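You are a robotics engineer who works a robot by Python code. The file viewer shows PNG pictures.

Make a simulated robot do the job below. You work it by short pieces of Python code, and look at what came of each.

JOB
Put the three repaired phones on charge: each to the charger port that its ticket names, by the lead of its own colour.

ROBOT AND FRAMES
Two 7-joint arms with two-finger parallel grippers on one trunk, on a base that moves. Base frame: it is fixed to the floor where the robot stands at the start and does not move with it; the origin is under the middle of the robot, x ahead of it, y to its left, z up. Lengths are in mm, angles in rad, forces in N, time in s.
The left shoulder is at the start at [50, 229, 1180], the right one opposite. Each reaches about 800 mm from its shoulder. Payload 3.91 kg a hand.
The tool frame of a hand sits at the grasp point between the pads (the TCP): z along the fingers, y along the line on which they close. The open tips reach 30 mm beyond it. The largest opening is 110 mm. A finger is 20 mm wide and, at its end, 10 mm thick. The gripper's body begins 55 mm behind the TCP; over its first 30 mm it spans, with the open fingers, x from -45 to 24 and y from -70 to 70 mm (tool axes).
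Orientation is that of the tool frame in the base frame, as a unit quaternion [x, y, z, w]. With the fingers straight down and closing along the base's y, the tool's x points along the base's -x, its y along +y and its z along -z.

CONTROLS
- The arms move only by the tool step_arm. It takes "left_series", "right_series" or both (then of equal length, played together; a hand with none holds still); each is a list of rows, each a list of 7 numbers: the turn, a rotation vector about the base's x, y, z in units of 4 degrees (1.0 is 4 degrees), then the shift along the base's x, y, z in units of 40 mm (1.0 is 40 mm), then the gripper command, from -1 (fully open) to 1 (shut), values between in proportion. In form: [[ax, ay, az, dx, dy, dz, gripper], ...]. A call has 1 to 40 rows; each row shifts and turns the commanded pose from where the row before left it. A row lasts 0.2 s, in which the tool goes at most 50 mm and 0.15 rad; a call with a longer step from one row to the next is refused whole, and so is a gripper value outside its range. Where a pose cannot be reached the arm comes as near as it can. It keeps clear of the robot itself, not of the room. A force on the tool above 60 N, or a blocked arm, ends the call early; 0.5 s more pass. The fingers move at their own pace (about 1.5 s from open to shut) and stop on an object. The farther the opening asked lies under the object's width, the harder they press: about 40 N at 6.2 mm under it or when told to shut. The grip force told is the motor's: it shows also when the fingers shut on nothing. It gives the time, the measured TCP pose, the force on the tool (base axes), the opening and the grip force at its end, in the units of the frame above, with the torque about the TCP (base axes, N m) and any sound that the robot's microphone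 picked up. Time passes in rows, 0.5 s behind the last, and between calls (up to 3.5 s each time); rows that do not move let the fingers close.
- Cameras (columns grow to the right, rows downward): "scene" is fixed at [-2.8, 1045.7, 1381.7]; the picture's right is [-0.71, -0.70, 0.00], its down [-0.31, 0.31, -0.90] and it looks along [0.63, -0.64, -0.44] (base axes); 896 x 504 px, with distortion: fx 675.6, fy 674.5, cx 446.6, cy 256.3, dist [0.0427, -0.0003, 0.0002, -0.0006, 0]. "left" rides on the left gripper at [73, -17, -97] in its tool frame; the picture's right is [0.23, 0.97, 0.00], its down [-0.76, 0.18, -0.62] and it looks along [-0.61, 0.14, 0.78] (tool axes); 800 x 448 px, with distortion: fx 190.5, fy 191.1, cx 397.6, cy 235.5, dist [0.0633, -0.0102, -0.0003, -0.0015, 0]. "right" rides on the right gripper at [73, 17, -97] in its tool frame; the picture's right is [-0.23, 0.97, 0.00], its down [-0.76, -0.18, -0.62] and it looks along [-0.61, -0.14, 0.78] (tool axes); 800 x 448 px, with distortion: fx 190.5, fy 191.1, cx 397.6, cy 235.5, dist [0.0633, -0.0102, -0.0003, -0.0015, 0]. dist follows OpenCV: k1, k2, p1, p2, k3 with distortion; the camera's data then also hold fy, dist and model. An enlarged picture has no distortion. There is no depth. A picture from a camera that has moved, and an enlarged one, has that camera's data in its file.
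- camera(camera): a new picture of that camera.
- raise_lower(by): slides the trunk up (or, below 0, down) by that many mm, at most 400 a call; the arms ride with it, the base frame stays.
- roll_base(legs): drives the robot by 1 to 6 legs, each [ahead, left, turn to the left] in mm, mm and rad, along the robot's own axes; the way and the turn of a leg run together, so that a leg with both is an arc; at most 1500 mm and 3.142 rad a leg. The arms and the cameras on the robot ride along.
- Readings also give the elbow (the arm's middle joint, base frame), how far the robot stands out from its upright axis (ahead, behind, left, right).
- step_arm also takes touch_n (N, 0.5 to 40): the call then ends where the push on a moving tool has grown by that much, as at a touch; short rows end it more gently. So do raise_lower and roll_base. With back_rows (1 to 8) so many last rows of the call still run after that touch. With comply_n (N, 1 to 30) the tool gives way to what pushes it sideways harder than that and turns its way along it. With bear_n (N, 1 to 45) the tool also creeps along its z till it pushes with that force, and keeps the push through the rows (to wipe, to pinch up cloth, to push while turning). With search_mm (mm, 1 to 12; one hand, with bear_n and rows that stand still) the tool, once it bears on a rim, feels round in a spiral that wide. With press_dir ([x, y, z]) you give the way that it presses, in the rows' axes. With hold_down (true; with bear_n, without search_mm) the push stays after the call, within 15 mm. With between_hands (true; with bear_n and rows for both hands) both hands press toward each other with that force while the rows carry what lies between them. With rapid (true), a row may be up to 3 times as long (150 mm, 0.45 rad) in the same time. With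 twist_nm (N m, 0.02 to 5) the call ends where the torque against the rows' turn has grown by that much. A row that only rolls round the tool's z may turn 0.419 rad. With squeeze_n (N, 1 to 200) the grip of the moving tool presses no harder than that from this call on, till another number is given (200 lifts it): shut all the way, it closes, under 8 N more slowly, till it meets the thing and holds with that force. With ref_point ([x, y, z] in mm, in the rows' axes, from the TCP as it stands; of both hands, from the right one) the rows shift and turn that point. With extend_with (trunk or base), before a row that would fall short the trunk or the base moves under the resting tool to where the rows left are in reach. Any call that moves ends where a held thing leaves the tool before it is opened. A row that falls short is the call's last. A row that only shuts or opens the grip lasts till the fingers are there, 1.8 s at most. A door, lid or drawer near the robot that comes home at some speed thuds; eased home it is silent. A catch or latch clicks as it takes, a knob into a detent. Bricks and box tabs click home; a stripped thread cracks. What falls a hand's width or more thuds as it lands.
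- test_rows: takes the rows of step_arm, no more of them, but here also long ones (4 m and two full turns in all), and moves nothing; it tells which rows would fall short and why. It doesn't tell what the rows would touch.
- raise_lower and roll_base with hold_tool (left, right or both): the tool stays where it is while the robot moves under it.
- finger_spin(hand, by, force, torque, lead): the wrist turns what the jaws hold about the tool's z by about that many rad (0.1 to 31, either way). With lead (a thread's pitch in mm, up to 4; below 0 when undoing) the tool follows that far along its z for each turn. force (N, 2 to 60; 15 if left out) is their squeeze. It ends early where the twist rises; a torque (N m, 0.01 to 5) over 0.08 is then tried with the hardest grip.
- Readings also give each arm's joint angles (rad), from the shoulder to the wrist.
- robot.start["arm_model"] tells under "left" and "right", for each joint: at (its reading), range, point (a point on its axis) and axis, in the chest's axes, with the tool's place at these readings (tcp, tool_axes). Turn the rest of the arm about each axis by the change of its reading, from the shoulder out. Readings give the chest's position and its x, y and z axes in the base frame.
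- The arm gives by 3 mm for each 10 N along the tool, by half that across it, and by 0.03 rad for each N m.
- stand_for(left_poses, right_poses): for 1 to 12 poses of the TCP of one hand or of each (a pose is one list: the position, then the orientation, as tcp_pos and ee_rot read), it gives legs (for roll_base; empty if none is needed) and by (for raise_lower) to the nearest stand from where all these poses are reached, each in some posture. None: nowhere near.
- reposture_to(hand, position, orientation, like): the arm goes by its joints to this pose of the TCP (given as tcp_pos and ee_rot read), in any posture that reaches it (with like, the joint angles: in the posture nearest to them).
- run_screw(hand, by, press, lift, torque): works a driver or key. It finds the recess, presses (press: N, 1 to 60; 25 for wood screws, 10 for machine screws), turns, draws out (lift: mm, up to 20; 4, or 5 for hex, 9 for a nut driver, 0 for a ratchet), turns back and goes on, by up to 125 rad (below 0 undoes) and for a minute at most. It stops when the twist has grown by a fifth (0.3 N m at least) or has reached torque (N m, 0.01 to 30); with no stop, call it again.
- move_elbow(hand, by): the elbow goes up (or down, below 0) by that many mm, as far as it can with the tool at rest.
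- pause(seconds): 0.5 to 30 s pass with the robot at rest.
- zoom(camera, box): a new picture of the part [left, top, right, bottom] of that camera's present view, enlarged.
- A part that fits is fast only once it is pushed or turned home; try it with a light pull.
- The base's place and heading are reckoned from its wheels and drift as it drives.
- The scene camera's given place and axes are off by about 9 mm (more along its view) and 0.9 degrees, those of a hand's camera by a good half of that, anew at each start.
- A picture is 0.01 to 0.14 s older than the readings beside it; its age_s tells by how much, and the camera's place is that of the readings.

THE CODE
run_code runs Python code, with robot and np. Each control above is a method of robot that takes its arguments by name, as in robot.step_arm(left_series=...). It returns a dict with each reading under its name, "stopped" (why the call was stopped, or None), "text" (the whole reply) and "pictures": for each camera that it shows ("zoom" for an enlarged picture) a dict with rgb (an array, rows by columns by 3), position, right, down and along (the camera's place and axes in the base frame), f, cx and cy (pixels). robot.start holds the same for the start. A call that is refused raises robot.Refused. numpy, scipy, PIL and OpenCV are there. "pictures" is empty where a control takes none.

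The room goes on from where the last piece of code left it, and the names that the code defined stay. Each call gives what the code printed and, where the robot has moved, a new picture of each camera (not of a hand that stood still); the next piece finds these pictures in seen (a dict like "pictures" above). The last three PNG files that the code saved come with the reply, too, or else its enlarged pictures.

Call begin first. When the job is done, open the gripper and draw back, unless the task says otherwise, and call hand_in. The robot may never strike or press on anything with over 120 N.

Request:
begin()

```text
The code runs in /workdir/runs/start0.
time_s: 0.0
left_tcp_pos: [272.1, 315.6, 1188.1]
left_ee_rot: [0.0, 1.0, 0.0, 0.0]
left_contact_force: [0.2, -0.1, -0.1]
left_wrist_torque: [-0.01, 0.02, -0.01]
left_opening: 110.1
left_grasp_force: 0.0
left_joint angles: [0.164, 2.018, 0.4, 2.211, -0.869, 1.716, -2.393]
left_elbow: [45.1, 505.9, 1323.7]
right_tcp_pos: [416.8, 6.3, 1134.0]
right_ee_rot: [0.001, 1.0, 0.0, 0.0]
right_contact_force: [0.2, -0.2, -0.3]
right_wrist_torque: [0.02, -0.04, -0.01]
right_opening: 110.0
right_grasp_force: 0.2
right_joint angles: [1.751, 0.211, -1.33, 1.576, -1.388, 1.843, -1.73]
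right_elbow: [353.9, -275.4, 1238.2]
trunk travel left (down, up): [-400.0, 103.0]
robot x, y, heading: [1.4, -2.0, -0.004]
stands out: [461.0, 295.0, 579.0, 336.0]
chest position: [-0.2, -0.1, 1178.9]
chest axes: [[1.0, 0.0, 0.0], [0.0, 1.0, 0.0], [0.0, 0.0, 1.0]]
at 0 s; pictures: scene, right, left
```

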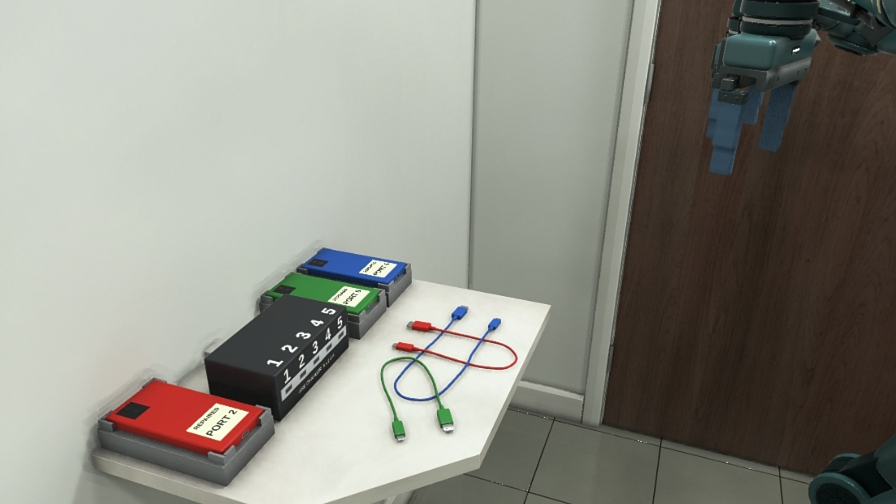

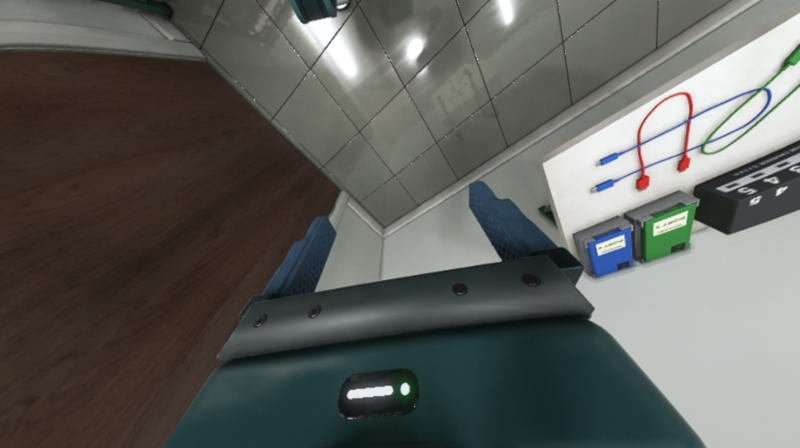

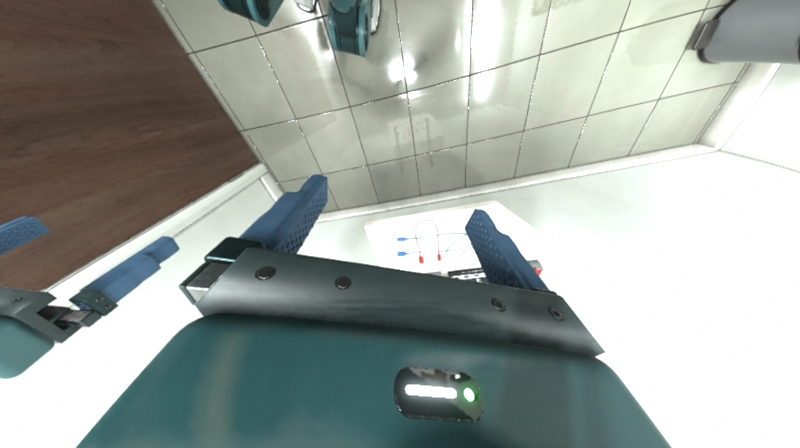

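```python
print(robot.start.keys())
for k,v in robot.start['pictures'].items():
    print(k,{a:(b if a!='rgb' else b.shape) for a,b in v.items()})
print(robot.start['arm_model'])
from PIL import Image
z1=robot.zoom(camera='scene',box=[80,230,330,504])
z2=robot.zoom(camera='scene',box=[250,230,440,350])
z3=robot.zoom(camera='scene',box=[360,290,550,460])
print({a:(b if a!='rgb' else b.shape) for a,b in z3['pictures']['zoom'].items()})
print(z3['text'])
```

```text
dict_keys(['stopped', 'text', 'time_s', 'left_tcp_pos', 'left_ee_rot', 'left_contact_force', 'left_wrist_torque', 'left_opening', 'left_grasp_force', 'left_joint angles', 'left_elbow', 'right_tcp_pos', 'right_ee_rot', 'right_contact_force', 'right_wrist_torque', 'right_opening', 'right_grasp_force', 'right_joint angles', 'right_elbow', 'trunk travel left (down, up)', 'robot x, y, heading', 'stands out', 'chest position', 'chest axes', 'pictures', 'arm_model'])
scene {'position': array([  -2.8, 1045.7, 1381.7]), 'right': array([-0.7128, -0.7013,  0.    ]), 'down': array([-0.3066,  0.3116, -0.8994]), 'along': array([ 0.6308, -0.6411, -0.4371]), 'f': 675.6, 'cx': 446.6, 'cy': 256.3, 'fy': 674.5, 'dist': array([ 0.0427, -0.0003,  0.0002, -0.0006,  0.    ]), 'model': 'radial', 'age_s': 0.103, 'rgb': (504, 896, 3)}
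right {'position': array([ 342.2,   23.5, 1230.2]), 'right': array([0.2287, 0.9735, 0.001 ]), 'down': array([ 0.7609, -0.1794,  0.6235]), 'along': array([ 0.6072, -0.1418, -0.7818]), 'f': 190.5, 'cx': 397.6, 'cy': 235.5, 'fy': 191.1, 'dist': array([ 0.0633, -0.0102, -0.0003, -0.0015,  0.    ]), 'model': 'radial', 'age_s': 0.126, 'rgb': (448, 800, 3)}
left {'position': array([ 197.8,  299. , 1285.4]), 'right': array([-2.280e-01,  9.737e-01, -3.000e-04]), 'down': array([0.7609, 0.1784, 0.6238]), 'along': array([ 0.6074,  0.1419, -0.7815]), 'f': 190.5, 'cx': 397.6, 'cy': 235.5, 'fy': 191.1, 'dist': array([ 0.0633, -0.0102, -0.0003, -0.0015,  0.    ]), 'model': 'radial', 'age_s': 0.128, 'rgb': (448, 800, 3)}
{'left': {'at': [0.16424, 2.01778, 0.40003, 2.21081, -0.86935, 1.71531, -2.3932], 'range': [[-1.15192, 2.96706], [-0.40143, 2.56563], [-2.56563, 2.56563], [0.03491, 2.51327], [-2.86234, 2.86234], [-2.00713, 2.00713], [-3.00197, 3.00197]], 'point': [[50.0, 164.6, 0.0], [50.0, 229.0, 0.0], [43.4, 312.9, 39.7], [45.1, 505.2, 142.1], [123.8, 453.0, 168.7], [271.6, 315.6, 198.1], [271.7, 315.6, 143.1]], 'axis': [[0.0, -1.0, 0.0], [0.9865, 0.0, 0.1635], [0.0707, -0.9018, -0.4264], [0.52, 0.398, -0.7557], [-0.725, 0.6735, -0.1441], [0.6806, 0.7327, 0.0003], [-0.0003, -0.0001, 1.0]], 'slides': [False, False, False, False, False, False, False], 'tcp': [271.7, 315.6, 8.1], 'tool_axes': [[-1.0, 0.0002, -0.0003], [0.0002, 1.0, 0.0001], [0.0003, 0.0001, -1.0]]}, 'right': {'at': [1.75022, 0.21171, -1.33046, 1.57673, -1.38736, 1.84377, -1.7298], 'range': [[-1.15192, 2.96706], [-0.40143, 2.56563], [-2.56563, 2.56563], [0.03491, 2.51327], [-2.86234, 2.86234], [-2.00713, 2.00713], [-3.00197, 3.00197]], 'point': [[50.0, -164.6, 0.0], [50.0, -229.0, 0.0], [139.5, -248.5, 16.2], [351.4, -275.1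, 59.5], [385.3, -187.9, 88.9], [416.4, 6.0, 143.9], [416.4, 6.0, 88.9]], 'axis': [[0.0, -1.0, 0.0], [0.1784, 0.0, -0.984], [0.962, -0.2101, 0.1744], [-0.2225, -0.2328, 0.9467], [0.1526, 0.9508, 0.2696], [-0.9873, 0.1586, -0.0003], [0.0003, -0.0001, -1.0]], 'slides': [False, False, False, False, False, False, False], 'tcp': [416.5, 6.0, -46.1], 'tool_axes': [[-1.0, 0.0002, -0.0003], [0.0002, 1.0, -0.0001], [0.0003, -0.0001, -1.0]]}}
{'position': array([  -2.8, 1045.7, 1381.7]), 'right': array([-0.7128, -0.7013,  0.    ]), 'down': array([-0.3066,  0.3116, -0.8994]), 'along': array([ 0.6308, -0.6411, -0.4371]), 'f': 2015.7, 'cx': 422.8, 'cy': -100.8, 'age_s': 0.103, 'rgb': (506, 896, 3)}
2.98 times; it has an f, cx and cy of its own
at 0 s; pictures: 002_zoom.png, 003_zoom.png, 004_zoom.png
```

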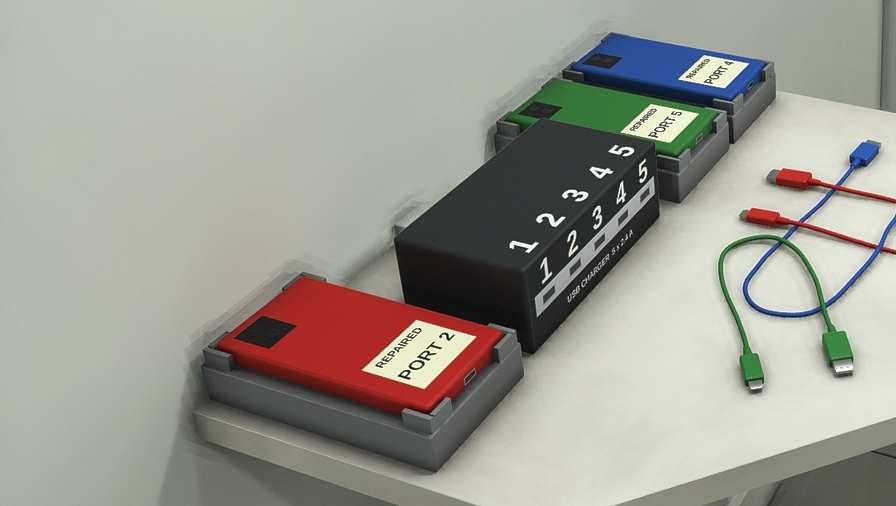

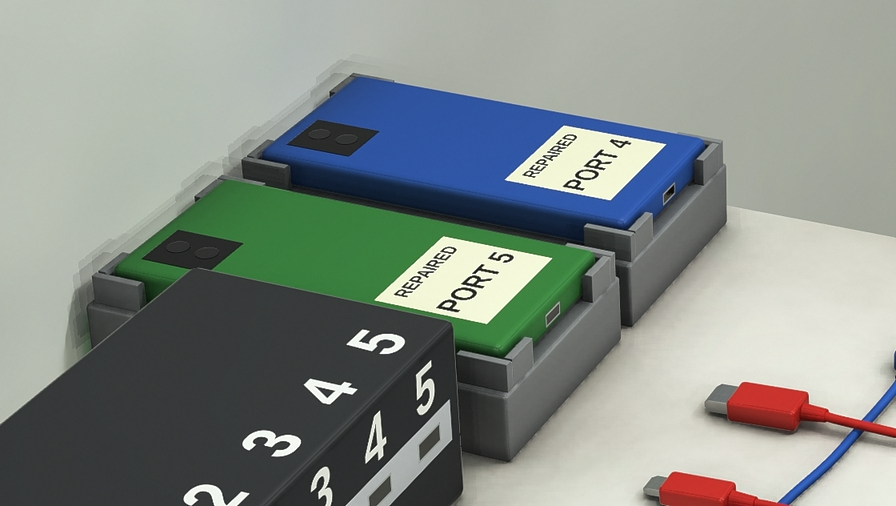

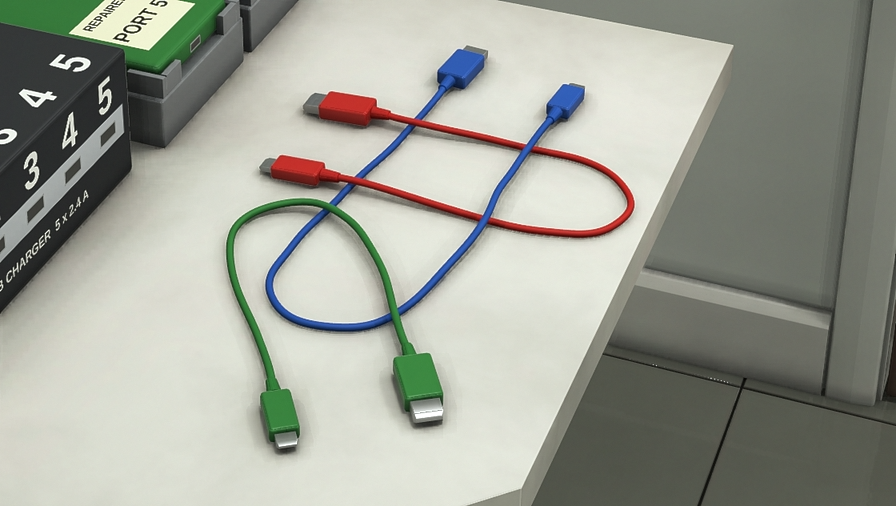

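```python
import cv2
from scipy.spatial.transform import Rotation as Rot
np.set_printoptions(precision=2,suppress=True,linewidth=150)
def ray(p,u,v):
    f=p['f']; fy=p.get('fy',f)
    if p.get('dist') is not None:
        K=np.array([[f,0,p['cx']],[0,fy,p['cy']],[0,0,1.]])
        xy=cv2.undistortPointsIter(np.array([[[u,v]]],float),K,np.array(p['dist'],float),None,None,(3,100,1e-10))[0,0]
    else: xy=np.array([(u-p['cx'])/f,(v-p['cy'])/fy])
    d=np.array(p['right'])*xy[0]+np.array(p['down'])*xy[1]+np.array(p['along'])
    return np.array(p['position'],float),d/np.linalg.norm(d)
def proj(p,X):
    X=np.atleast_2d(np.array(X,float))-p['position']
    c=np.stack([X@p['right'],X@p['down'],X@p['along']],1)
    f=p['f']; fy=p.get('fy',f)
    K=np.array([[f,0,p['cx']],[0,fy,p['cy']],[0,0,1.]])
    d=np.array(p['dist'],float) if p.get('dist') is not None else np.zeros(5)
    return cv2.projectPoints(c,np.zeros(3),np.zeros(3),K,d)[0][:,0]
def tri(*obs):
    A=np.zeros((3,3));b=np.zeros(3);rs=[]
    for p,u,v in obs:
        o,d=ray(p,u,v);M=np.eye(3)-np.outer(d,d);A+=M;b+=M@o;rs.append((o,M))
    X=np.linalg.solve(A,b)
    return X,np.array([np.linalg.norm(M@(X-o)) for o,M in rs])
def onz(p,u,v,z):
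    o,d=ray(p,u,v);return o+d*(z-o[2])/d[2]
zr=robot.zoom(camera='right',box=[530,0,800,290])['pictures']['zoom']
zl=robot.zoom(camera='left',box=[350,190,560,300])['pictures']['zoom']
S0=robot.start['pictures']
zs3=z3['pictures']['zoom'];zs1=z1['pictures']['zoom'];zs2=z2['pictures']['zoom']
```

```text
at 0 s; pictures: 005_zoom.png, 006_zoom.png
```

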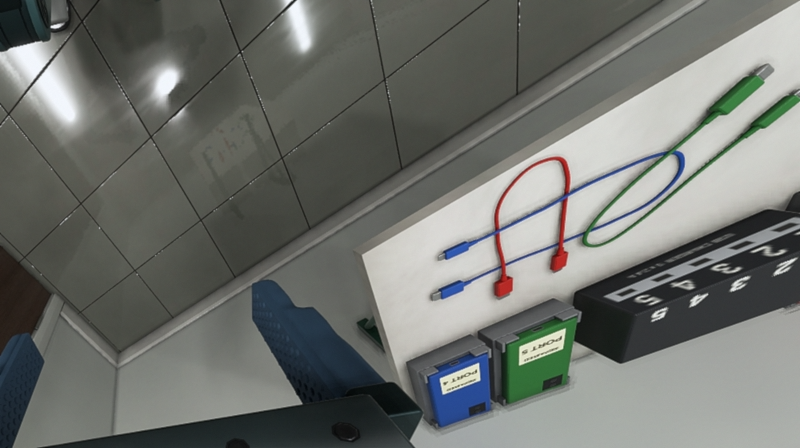

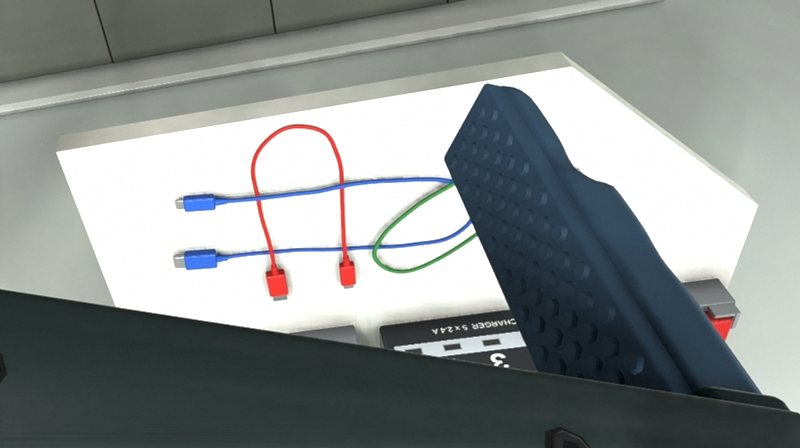

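```python
for n,a,b,c in [('blueA',(463,67),(451,290),(201,259)),('blueC',(566,100),(455,250),(199,203)),('redA',(348,107),(503,286),(277,281)),('redC',(298,169),(559,260),(347,273))]:
    print(n,tri((zs3,*a),(zr,*b),(zl,*c)),tri((zr,*b),(zl,*c)))
print('corner',tri((zs3,733,45),(zr,361,253),(zl,57,151)))
print('corner2',tri((zs3,521,489),(zl,576,66)))
print('greenA',tri((zs3,419,378),(zr,738,94)))
print('greenC',tri((zs3,280,410),(zr,776,112)))
```

```text
blueA (array([607.68, 399.44, 850.45]), array([4.21, 6.3 , 8.2 ])) (array([623.57, 412.12, 830.04]), array([0.35, 0.35]))
blueC (array([550.8 , 384.49, 848.98]), array([3.95, 5.93, 7.5 ])) (array([562.85, 395.34, 830.4 ]), array([1.16, 1.16]))
redA (array([619.39, 467.54, 849.75]), array([5.  , 6.64, 8.2 ])) (array([635.05, 483.08, 828.65]), array([0.7, 0.7]))
redC (array([596.72, 521.03, 849.27]), array([4.82, 6.83, 7.75])) (array([610.78, 538.3 , 828.78]), array([1.47, 1.47]))
corner (array([530.63, 273.27, 843.33]), array([3.89, 5.09, 7.06]))
corner2 (array([377.75, 604.9 , 852.8 ]), array([1.58, 1.58]))
greenA (array([452.76, 582.4 , 848.1 ]), array([2.41, 2.41]))
greenC (array([478.76, 634.27, 846.79]), array([3., 3.]))
at 0 s; pictures: none, as the robot has not moved
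```

```python
sc=S0['scene']
for n,uv,z in [('shelf far front',(551,305),845),('shelf front2',(481,457),845),('shelf back left',(93,452),845),('charger bot L',(279,421),845),('charger bot R',(349,346),845),('redcr FL',(226,486),845),('redcr FR',(274,433),845),('grn FL',(358,339),845),('blue FL',(389,307),845),('blue FR',(411,283),845)]:
    print(n,onz(sc,*uv,z))
def ortho(p,z,c,ang,w,h,s=2.0):
    # top view: image up = direction ang, image left = +90deg
    a=np.array([np.cos(ang),np.sin(ang),0]);l=np.array([-np.sin(ang),np.cos(ang),0])
    U,V=np.meshgrid(np.arange(int(w*s)),np.arange(int(h*s)))
    X=np.array([c[0],c[1],z])+(-(U[...,None]/s-w/2))*l+(-(V[...,None]/s-h/2))*a
    uv=proj(p,X.reshape(-1,3)).reshape(U.shape+(2,)).astype(np.float32)
    return cv2.remap(p['rgb'],uv[...,0],uv[...,1],cv2.INTER_CUBIC)
Image.fromarray(ortho(sc,847,(590,550),np.radians(24.7),700,500,1.5)).save('top.png')
```

```text
shelf far front [530.35 268.5  845.  ]
shelf front2 [381.42 600.   845.  ]
shelf back left [701.28 898.15 845.  ]
charger bot L [596.67 724.36 845.  ]
charger bot R [665.44 564.79 845.  ]
redcr FL [546.54 821.44 845.  ]
redcr FR [582.39 740.33 845.  ]
grn FL [670.62 544.36 845.  ]
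blue FL [708.14 452.32 845.  ]
blue FR [742.27 373.73 845.  ]
at 0 s; pictures: top.png
```

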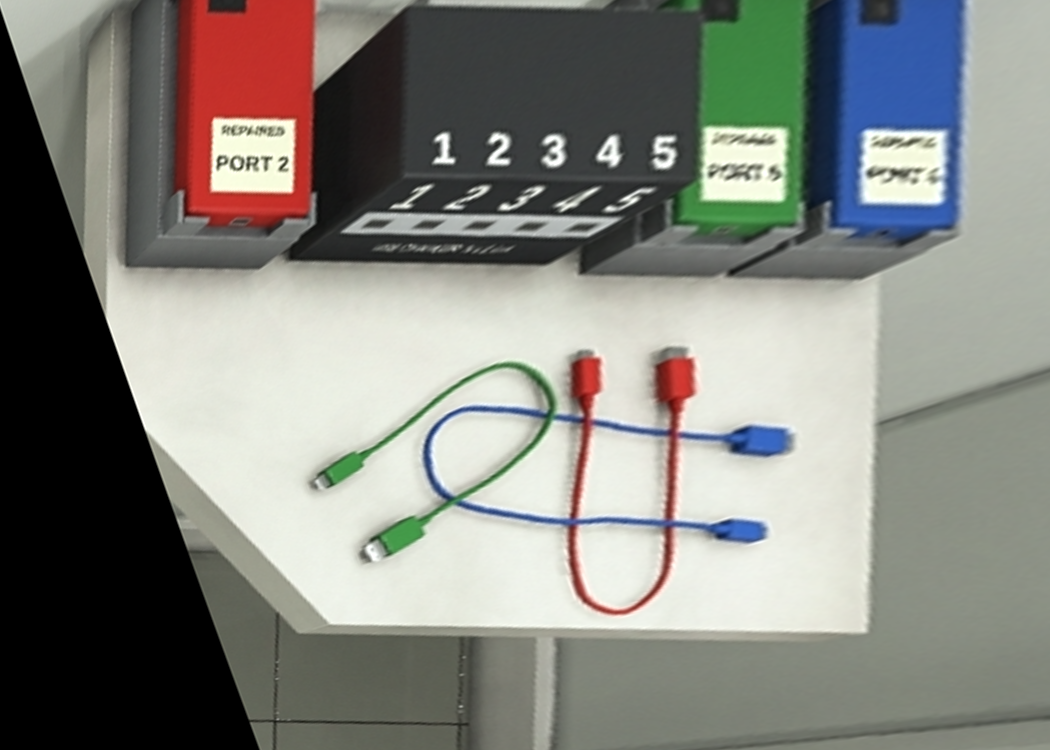

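```python
def up(p,box,s,name):
    im=Image.fromarray(p['rgb']).crop(box); im=im.resize((im.width*s,im.height*s),Image.BICUBIC); im.save(name); return im
a=robot.zoom(camera='scene',box=[370,380,520,464])['pictures']['zoom']
b=robot.zoom(camera='scene',box=[375,290,525,374])['pictures']['zoom']
c=robot.zoom(camera='scene',box=[240,320,390,404])['pictures']['zoom']
r=S0['right'];l=S0['left']
for n,p,uv in [('corner',r,(384,235)),('wall',r,(572,105)),('wall',r,(740,10)),('side',r,(343,190)),('door',r,(205,60)),('lwall',l,(718,150)),('lwall2',l,(800,177)),('lwall3',l,(470,195))]:
    print(n,onz(p,*uv,0))
```

```text
corner [1266.84 -307.46    0.  ]
wall [669.23 874.05   0.  ]
wall [ 478.53 1432.35    0.  ]
side [ 822.65 -473.95    0.  ]
door [ 104.01 -819.09    0.  ]
lwall [ 127.75 2248.86    0.  ]
lwall2 [ 129.66 2971.75    0.  ]
lwall3 [707.81 962.55   0.  ]
at 0 s; pictures: 007_zoom.png, 008_zoom.png, 009_zoom.png
```

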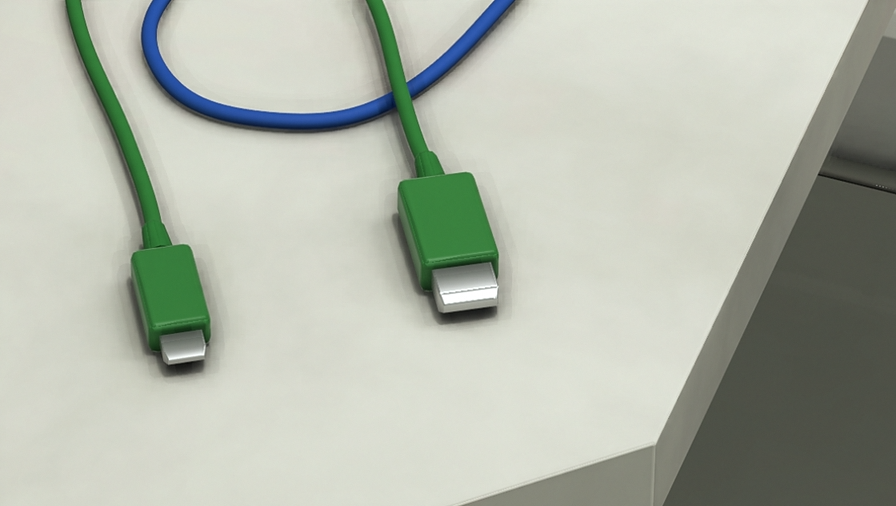

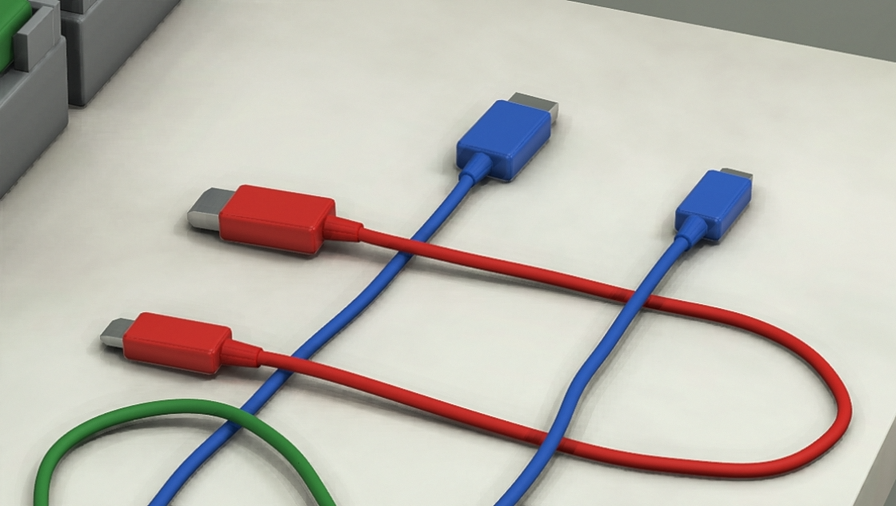

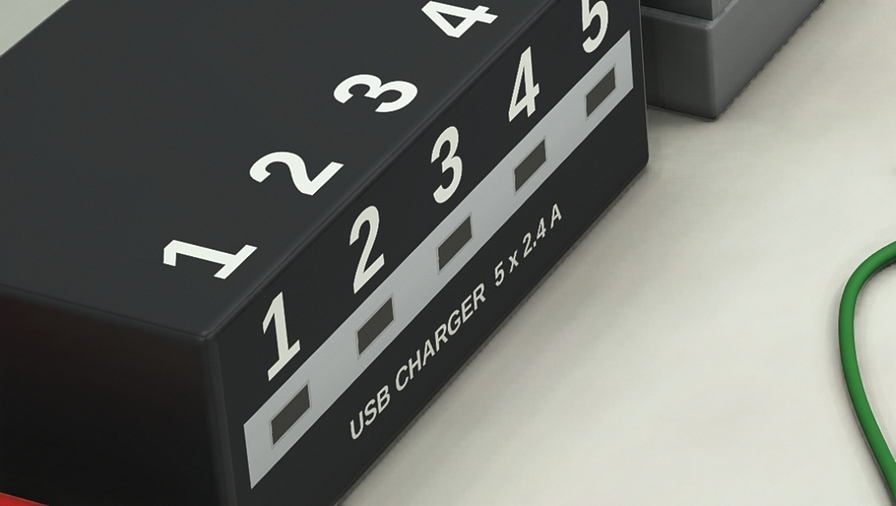

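```python
r=robot.roll_base(legs=[[0,0,0.423],[312,212,0]])
print(r['text'])
```

```text
time_s: 3.9
left_tcp_pos: [312.4, 721.3, 1189.9]
left_ee_rot: [-0.209, 0.978, 0.0, 0.0]
left_contact_force: [0.2, -0.1, 0.2]
left_wrist_torque: [0.0, 0.0, 0.01]
left_opening: 110.1
left_grasp_force: 0.1
left_joint angles: [0.164, 2.018, 0.4, 2.211, -0.869, 1.716, -2.393]
left_elbow: [29.3, 803.6, 1321.2]
right_tcp_pos: [572.4, 498.6, 1133.3]
right_ee_rot: [-0.21, 0.978, 0.0, -0.001]
right_contact_force: [0.6, -0.3, -0.4]
right_wrist_torque: [0.01, 0.0, -0.01]
right_opening: 110.0
right_grasp_force: 0.2
right_joint angles: [1.751, 0.211, -1.33, 1.576, -1.388, 1.845, -1.73]
right_elbow: [629.3, 217.1, 1241.5]
trunk travel left (down, up): [-400.0, 103.0]
robot x, y, heading: [194.1, 325.2, 0.418]
stands out: [461.0, 295.0, 578.0, 336.0]
chest position: [194.1, 322.8, 1180.4]
chest axes: [[0.9125, 0.4091, 0.0007], [-0.4091, 0.9125, 0.0005], [-0.0005, -0.0007, 1.0]]
at 4 s; pictures: scene, right, left
```

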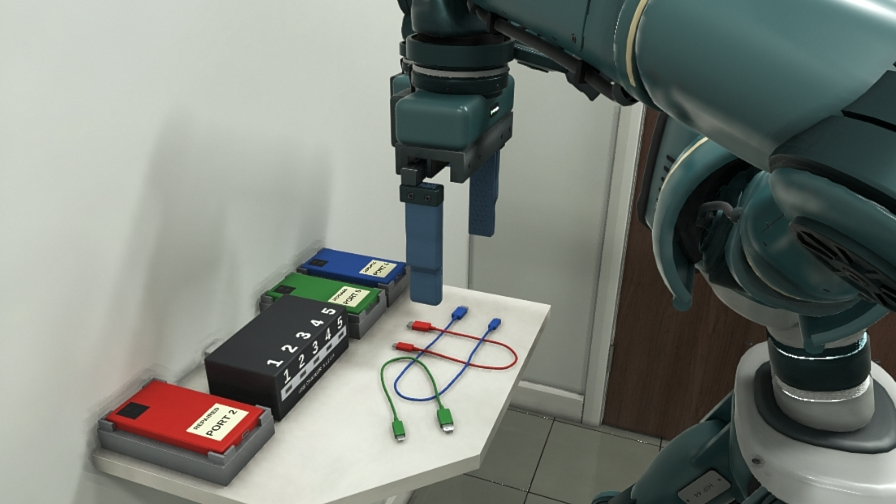

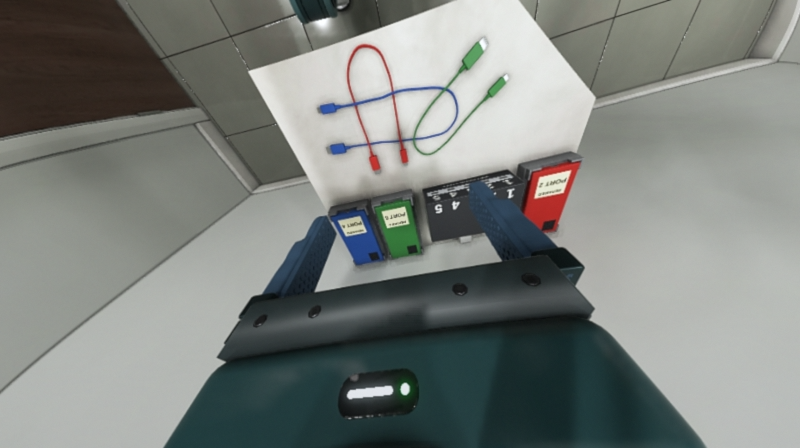

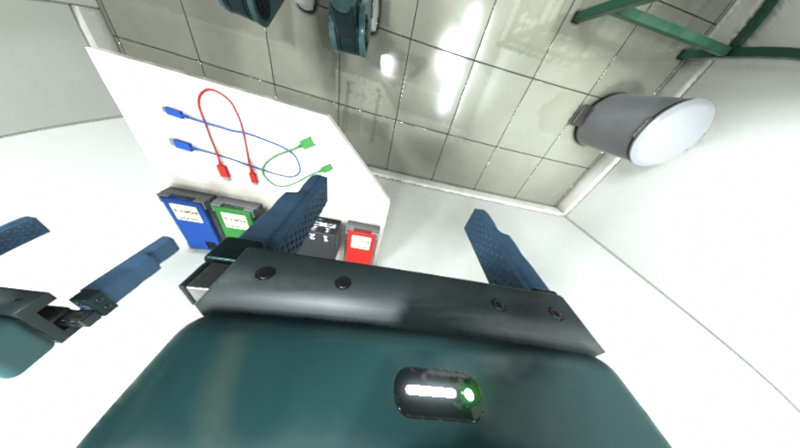

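```python
ANG=np.radians(24.0); O=np.array([590.,550.,0.])
RS=Rot.from_euler('z',ANG); RSm=RS.as_matrix()
def W(p): return O+RSm@np.array(p,float)
def S(p): return (np.array(p,float)-O)@RSm
R0=Rot.from_quat([0,1,0,0])
def ori(yaw=0,pitch=0,roll=0):
    # shelf-frame yaw (deg), pitch>0: fingers lean forward (+u), roll about the forward axis
    return RS*Rot.from_euler('z',yaw,degrees=True)*Rot.from_euler('x',roll,degrees=True)*Rot.from_euler('y',-pitch,degrees=True)*R0
last=r; G={'left':-1.,'right':-1.}
def gcmd(op): return float(np.clip(1-2*op/110.,-1,1))
def pose(h,rr=None):
    rr=rr or last
    return np.array(rr[h+'_tcp_pos'],float),Rot.from_quat(rr[h+'_ee_rot'])
def ypr(R):
    e=(RS.inv()*R*R0.inv()).as_euler('ZXY',degrees=True); return np.array([e[0],-e[2],e[1]])
def st(h,rr=None):
    rr=rr or last
    p,R=pose(h,rr)
    print(h,'uvz',S(p),'ypr',ypr(R),'F',RSm.T@np.array(rr[h+'_contact_force']),'T',RSm.T@np.array(rr[h+'_wrist_torque']),'open',rr[h+'_opening'],'gf',rr[h+'_grasp_force'],'q',np.array(rr[h+'_joint angles']),'stop',rr['stopped'])
def mkrows(h,p1,R1,g=None,step=25.,astep=0.12,p0=None,R00=None,rv=None,nmin=1):
    pc,Rc=pose(h)
    p0=pc if p0 is None else p0; R00=Rc if R00 is None else R00
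    d=p1-p0
    if rv is None: rv=(R1*R00.inv()).as_rotvec()
    n=int(max(nmin,np.ceil(np.linalg.norm(d)/step),np.ceil(np.linalg.norm(rv)/astep)))
    g=G[h] if g is None else g
    return [list(map(float,np.r_[rv/n/np.radians(4),d/n/40.,g]))]*n
def run(h,rows,**kw):
    global last
    for i in range(0,len(rows),40):
        last=robot.step_arm(**{h+'_series':rows[i:i+40]},**kw)
        G[h]=rows[min(i+39,len(rows)-1)][6]
        if last['stopped']: print('STOPPED',last['stopped']); break
    return last
def goto(h,uvz,yaw=0,pitch=0,roll=0,op=None,step=25.,astep=0.12,test=True,show=True,**kw):
    rows=mkrows(h,W(uvz),ori(yaw,pitch,roll),None if op is None else gcmd(op),step,astep)
    run(h,rows,**kw)
    if show: st(h)
    return last
def test(h,uvz,yaw=0,pitch=0,roll=0):
    rows=mkrows(h,W(uvz),ori(yaw,pitch,roll),step=40,astep=.14)
    t=robot.test_rows(**{h+'_series':rows}); print(t['text']); return t
st('left');st('right')
test('right',(-30,-60,1020))
goto('right',(-30,-60,1020))
print(last['text'])
```

```text
left uvz [-183.93  269.4  1189.9 ] ypr [ 0.13 -0.    0.  ] F [ 0.14 -0.17  0.2 ] T [0.   0.   0.01] open 110.1 gf 0.1 q [ 0.16  2.02  0.4   2.21 -0.87  1.72 -2.39] stop None
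right uvz [ -36.98  -39.8  1133.3 ] ypr [ 0.24 -0.11  0.02] F [ 0.43 -0.52 -0.4 ] T [ 0.01 -0.   -0.01] open 110.0 gf 0.2 q [ 1.75  0.21 -1.33  1.58 -1.39  1.84 -1.73] stop None
every row is in reach
right uvz [ -30.06  -60.39 1020.7 ] ypr [ 0.13 -0.11  0.02] F [-0.48  0.65  0.2 ] T [-0.02  0.04  0.01] open 110.0 gf 0.1 q [ 1.6   0.31 -1.51  1.71 -1.54  1.63 -1.75] stop None
time_s: 5.3
left_tcp_pos: [313.6, 722.3, 1189.1]
left_ee_rot: [-0.209, 0.978, 0.0, 0.0]
left_contact_force: [0.8, -0.8, -0.7]
left_wrist_torque: [0.02, -0.03, -0.03]
left_opening: 110.1
left_grasp_force: 0.0
left_joint angles: [0.164, 2.012, 0.396, 2.217, -0.876, 1.712, -2.391]
left_elbow: [28.0, 804.9, 1323.6]
right_tcp_pos: [587.1, 482.6, 1020.7]
right_ee_rot: [-0.209, 0.978, 0.0, -0.001]
right_contact_force: [-0.7, 0.4, 0.2]
right_wrist_torque: [-0.03, 0.03, 0.01]
right_opening: 110.0
right_grasp_force: 0.1
right_joint angles: [1.597, 0.314, -1.511, 1.707, -1.538, 1.634, -1.747]
right_elbow: [641.5, 186.3, 1188.1]
right joints allow a turn about the tool's z of: [4.712, -1.222]
trunk travel left (down, up): [-400.0, 103.0]
robot x, y, heading: [194.4, 325.7, 0.418]
stands out: [468.0, 295.0, 580.0, 359.0]
chest position: [194.8, 324.6, 1182.0]
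chest axes: [[0.9125, 0.4091, 0.0], [-0.4091, 0.9125, 0.0], [0.0, 0.0, 1.0]]
at 5 s; pictures: scene, right
```

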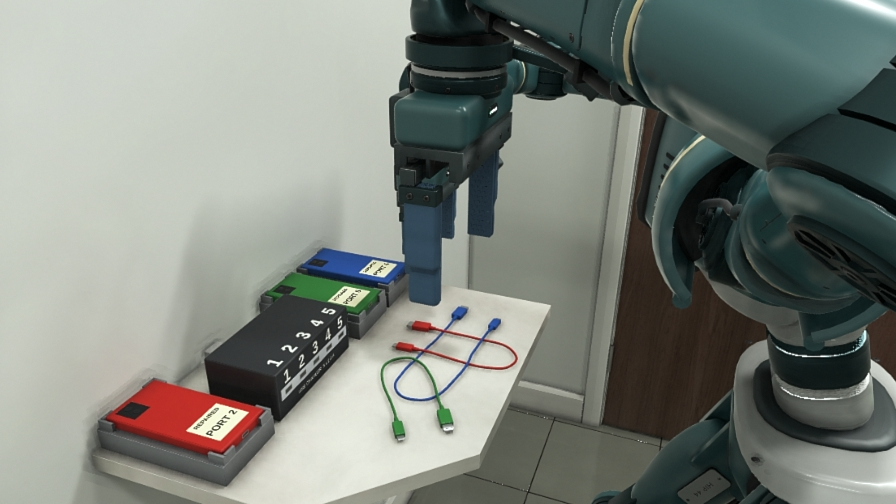

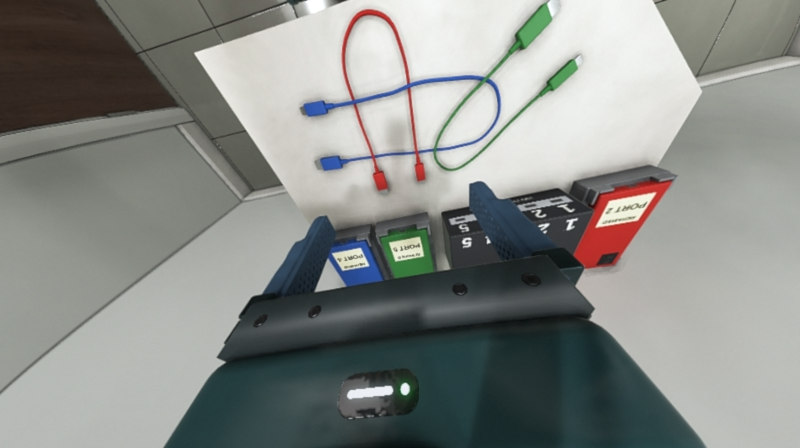

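```python
def cam(h): 
    return robot.camera(camera=h)['pictures'][h]
def zoomat(h,p,X,w=134):
    uv=proj(p,W(X))[0]
    Wd,Hd=(896,504) if h=='scene' else (800,448)
    hh=w*Hd/Wd
    x0=int(np.clip(uv[0]-w/2,0,Wd-w));y0=int(np.clip(uv[1]-hh/2,0,Hd-hh-1))
    return robot.zoom(camera=h,box=[x0,y0,x0+int(w),y0+int(round(hh))])['pictures']['zoom']
def save(p,name,rot=False):
    a=p['rgb'] if isinstance(p,dict) else p
    Image.fromarray(a[::-1,::-1] if rot else a).save(name)
goto('right',(-50,30,950))
pA=cam('right');PA=pose('right')
zA1=zoomat('right',pA,(78,65,880),200)
zA2=zoomat('right',pA,(78,-130,880),200)
zA3=zoomat('right',pA,(78,215,880),200)
```

```text
right uvz [-50.69  31.21 950.4 ] ypr [-0.21  0.09 -0.14] F [-0.15 -0.59  0.3 ] T [ 0.    0.   -0.01] open 110.0 gf 0.1 q [ 1.48  0.04 -1.61  1.52 -1.66  1.53 -1.64] stop None
at 7 s; pictures: scene, right, 017_zoom.png, 018_zoom.png, 019_zoom.png
```

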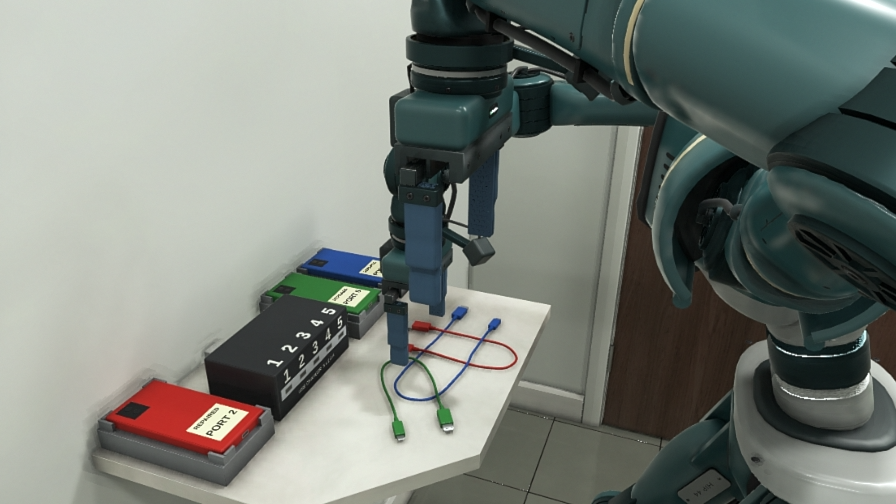

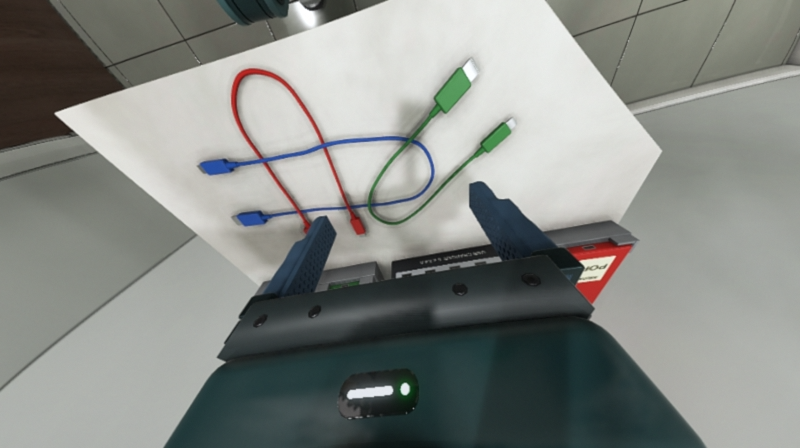

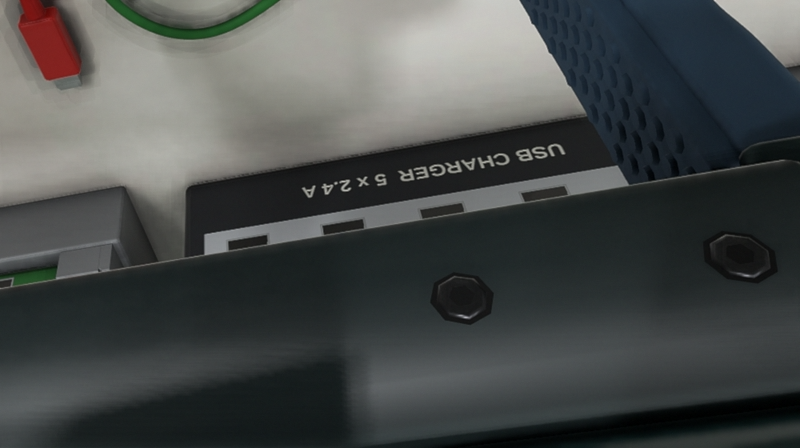

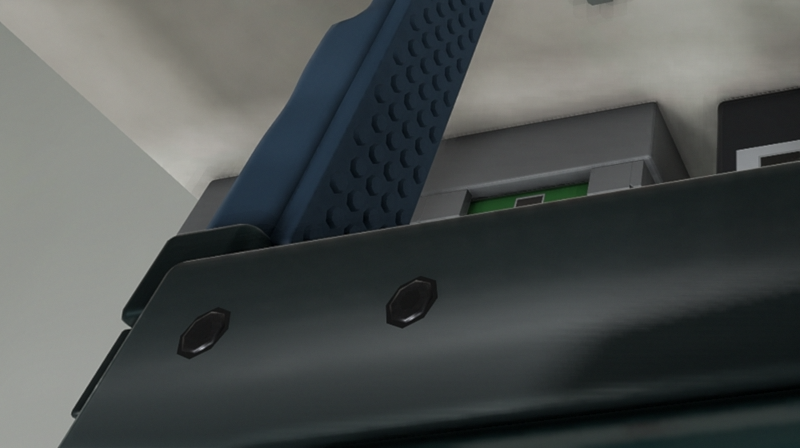

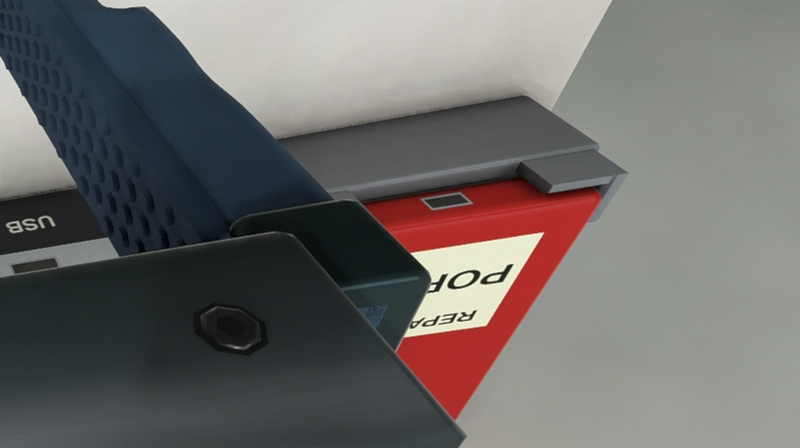

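```python
zc=c
goto('right',(-20,20,960),pitch=25)
pB=cam('right');PB=pose('right')
zB1=zoomat('right',pB,(78,65,880),200)
zB2=zoomat('right',pB,(78,-130,880),200)
zB3=zoomat('right',pB,(78,215,880),200)
```

```text
right uvz [-19.36  20.44 960.  ] ypr [-0.16 25.33  0.32] F [-0.38 -0.6  -0.9 ] T [ 0.05 -0.02 -0.01] open 110.0 gf 0.0 q [ 1.58  0.07 -1.74  1.74 -2.03  1.46 -1.41] stop None
at 8 s; pictures: scene, right, 023_zoom.png, 024_zoom.png, 025_zoom.png
```

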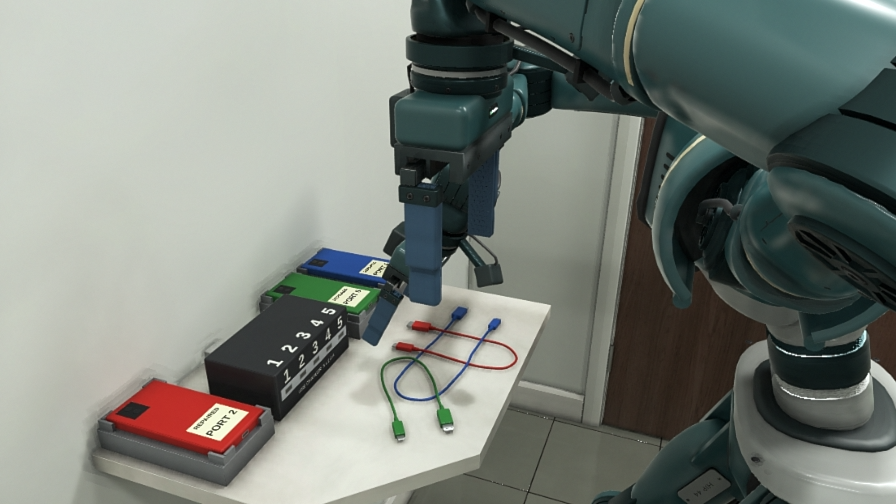

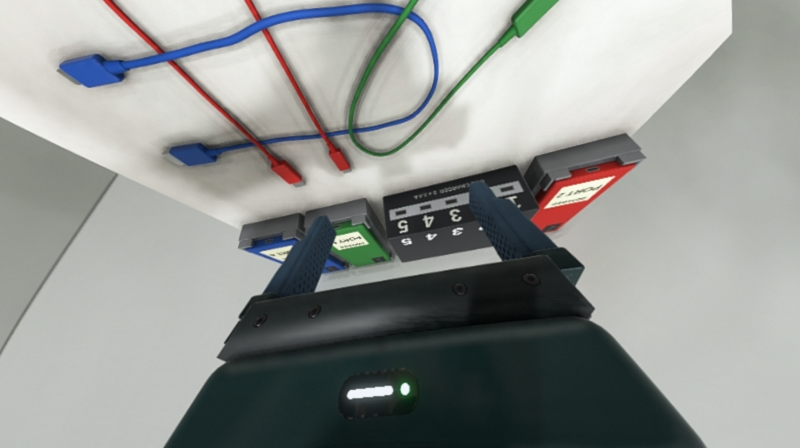

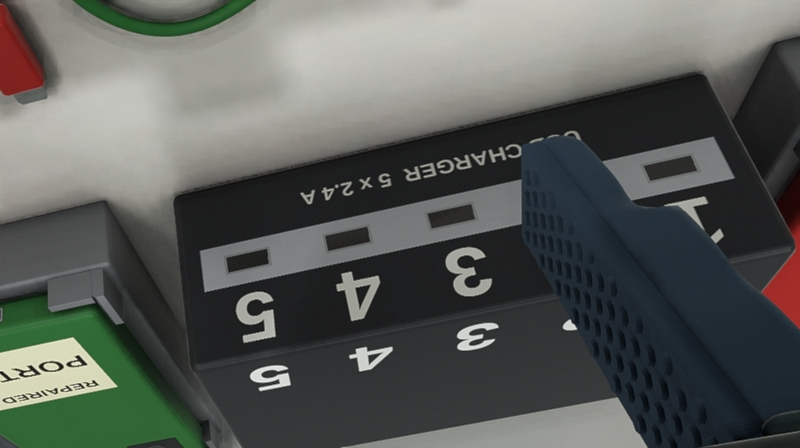

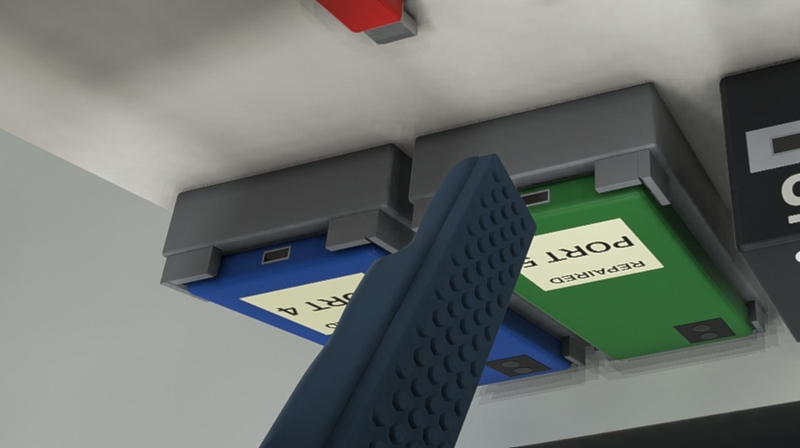

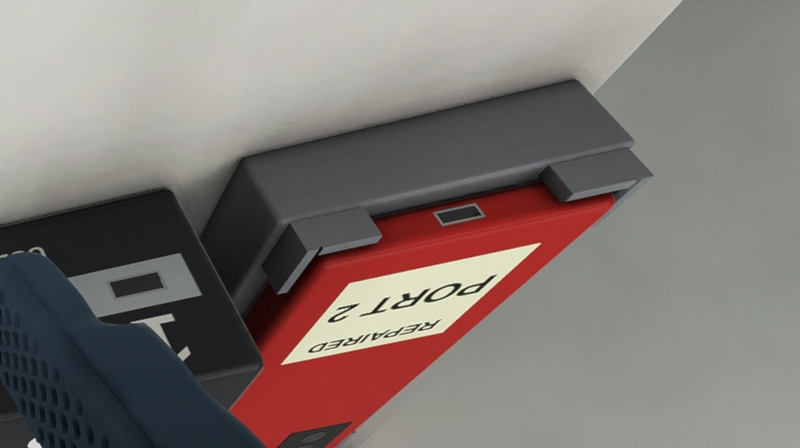

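```python
P0={}
for n,a,b in [('p1',(zc,291,413),(zB1,671,168)),('p3',(zc,455,243),(zB1,451,216)),('p4',(zc,530,166),(zB1,348,238)),('p5',(zc,600,92),(zB1,248,261)),('blue',(zs2,670,193),(zB2,276,255)),('green',(zs2,553,314),(zB2,536,198)),('red',(zs1,470,377),(zB3,459,214))]:
    X,e=tri(a,b);P0[n]=S(X);print(n,S(X),e)
X,e=tri((zA3,447,202),(zB3,459,214));print(S(X),e)
X,e=tri((zA2,530,201),(zB2,536,198));print(S(X),e)
P0['p2']=(P0['p1']+P0['p3'])/2
```

```text
p1 [ 70.68 139.26 882.92] [0.97 0.97]
p3 [ 69.49  76.96 884.15] [1.18 1.18]
p4 [ 68.47  46.38 884.96] [1.21 1.21]
p5 [ 67.64  15.84 886.17] [1.3 1.3]
blue [  56.88 -151.2   896.11] [0.45 0.45]
green [ 63.28 -66.09 890.1 ] [1.05 1.05]
red [ 72.45 223.01 880.72] [0.93 0.93]
[ 57.87 209.34 891.47] [0.33 0.33]
[ 59.84 -64.88 893.6 ] [0.5 0.5]
at 8 s; pictures: none, as the robot has not moved
```

```python
P0={'p1':(62,135,888),'p2':(62,105,888),'p3':(62,75,888),'p4':(62,45,888),'p5':(62,15,888),'red':(62,214,889),'green':(60,-65,892),'blue':(57,-151,894)}
P0={k:np.array(v,float) for k,v in P0.items()}
VIEWS=[]
def grab(h):
    p=cam(h); d={'h':h,'full':p,'pose':pose(h) if h!='scene' else None,'z':{}}
    for n,X in [('ch1',(62,120,888)),('ch2',(62,45,888)),('red',(75,214,890)),('green',(75,-65,892)),('blue',(75,-151,894))]:
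        uv=proj(p,W(X))[0]
        if 20<uv[0]<p['rgb'].shape[1]-20 and 10<uv[1]<(290 if h!='scene' else 500) and (W(X)-p['position'])@p['along']>30:
            d['z'][n]=zoomat(h,p,X,134 if h!='scene' else 150)
    VIEWS.append(d);return d
grab('scene')
grab('right')
for uvz,y,pi,ro in [((20,60,960),0,10,0),((10,-60,960),20,20,0),((10,-110,950),-10,25,0),((-10,-160,960),35,15,0),((0,-60,960),-45,15,0),((10,-40,1060),0,10,0),((-60,-100,940),5,35,0),((-20,-60,980),0,20,20)]:
    t=robot.test_rows(right_series=mkrows('right',W(uvz),ori(y,pi,ro)))
    if 'every row' not in t['text']: print('skip',uvz,t['text']);continue
    goto('right',uvz,y,pi,ro); last=robot.pause(seconds=0.5); grab('right')
ims=[cv2.resize(v['full']['rgb'],(400,224)) for v in VIEWS[1:]]
while len(ims)%3: ims.append(ims[0]*0)
save(np.vstack([np.hstack(ims[i:i+3]) for i in range(0,len(ims),3)]),'sheet.png')
```

```text
right uvz [ 19.86  60.34 958.9 ] ypr [ 0.19  9.35 -0.13] F [ 0.05 -0.13  0.2 ] T [-0.01 -0.02  0.  ] open 110.0 gf 0.1 q [ 1.53 -0.09 -1.64  1.26 -1.75  1.46 -1.78] stop None
right uvz [  9.93 -59.81 961.3 ] ypr [19.91 20.01  0.01] F [-0.14  0.17 -0.2 ] T [0.02 0.   0.01] open 110.0 gf 0.1 q [ 1.57  0.39 -1.71  1.83 -1.93  1.29 -1.98] stop None
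right uvz [   9.09 -111.87  950.  ] ypr [-9.76 25.02  0.02] F [ 0.37 -0.16 -0.3 ] T [ 0.01 -0.04  0.04] open 110.0 gf 0.0 q [ 1.54  0.45 -1.74  1.92 -2.09  1.46 -1.43] stop None
right uvz [ -10.57 -159.71  961.  ] ypr [34.8  14.96 -0.12] F [-0.23 -0.77 -0.1 ] T [-0.   -0.01  0.  ] open 110.0 gf 0.1 q [ 1.6   0.72 -1.73  1.99 -1.78  1.23 -2.44] stop None
right uvz [  0.33 -59.26 957.7 ] ypr [-45.18  14.89  -0.26] F [ 0.   0.  -0.2] T [-0.01 -0.01 -0.02] open 110.0 gf 0.0 q [ 1.54  0.2  -1.68  1.63 -1.81  1.62 -0.92] stop None
right uvz [   8.33  -41.04 1061.2 ] ypr [0.   9.92 0.35] F [-0.25 -0.32  0.1 ] T [-0.   -0.01  0.  ] open 110.0 gf 0.1 q [ 1.69  0.25 -1.51  1.62 -1.62  1.61 -1.77] stop None
right uvz [ -58.77 -101.03  939.2 ] ypr [ 5.36 35.45 -0.27] F [ 0.43 -0.52 -0.6 ] T [0.03 0.01 0.03] open 110.0 gf 0.1 q [ 1.51  0.47 -1.87  2.24 -2.43  1.48 -1.33] stop None
right uvz [-20.18 -59.1  978.7 ] ypr [ 0.11 19.76 20.29] F [-0.08 -1.17 -0.4 ] T [ 0.01 -0.02 -0.02] open 110.0 gf 0.1 q [ 1.5   0.55 -1.63  2.03 -2.01  1.16 -1.51] stop None
at 26 s; pictures: scene, right, sheet.png
```

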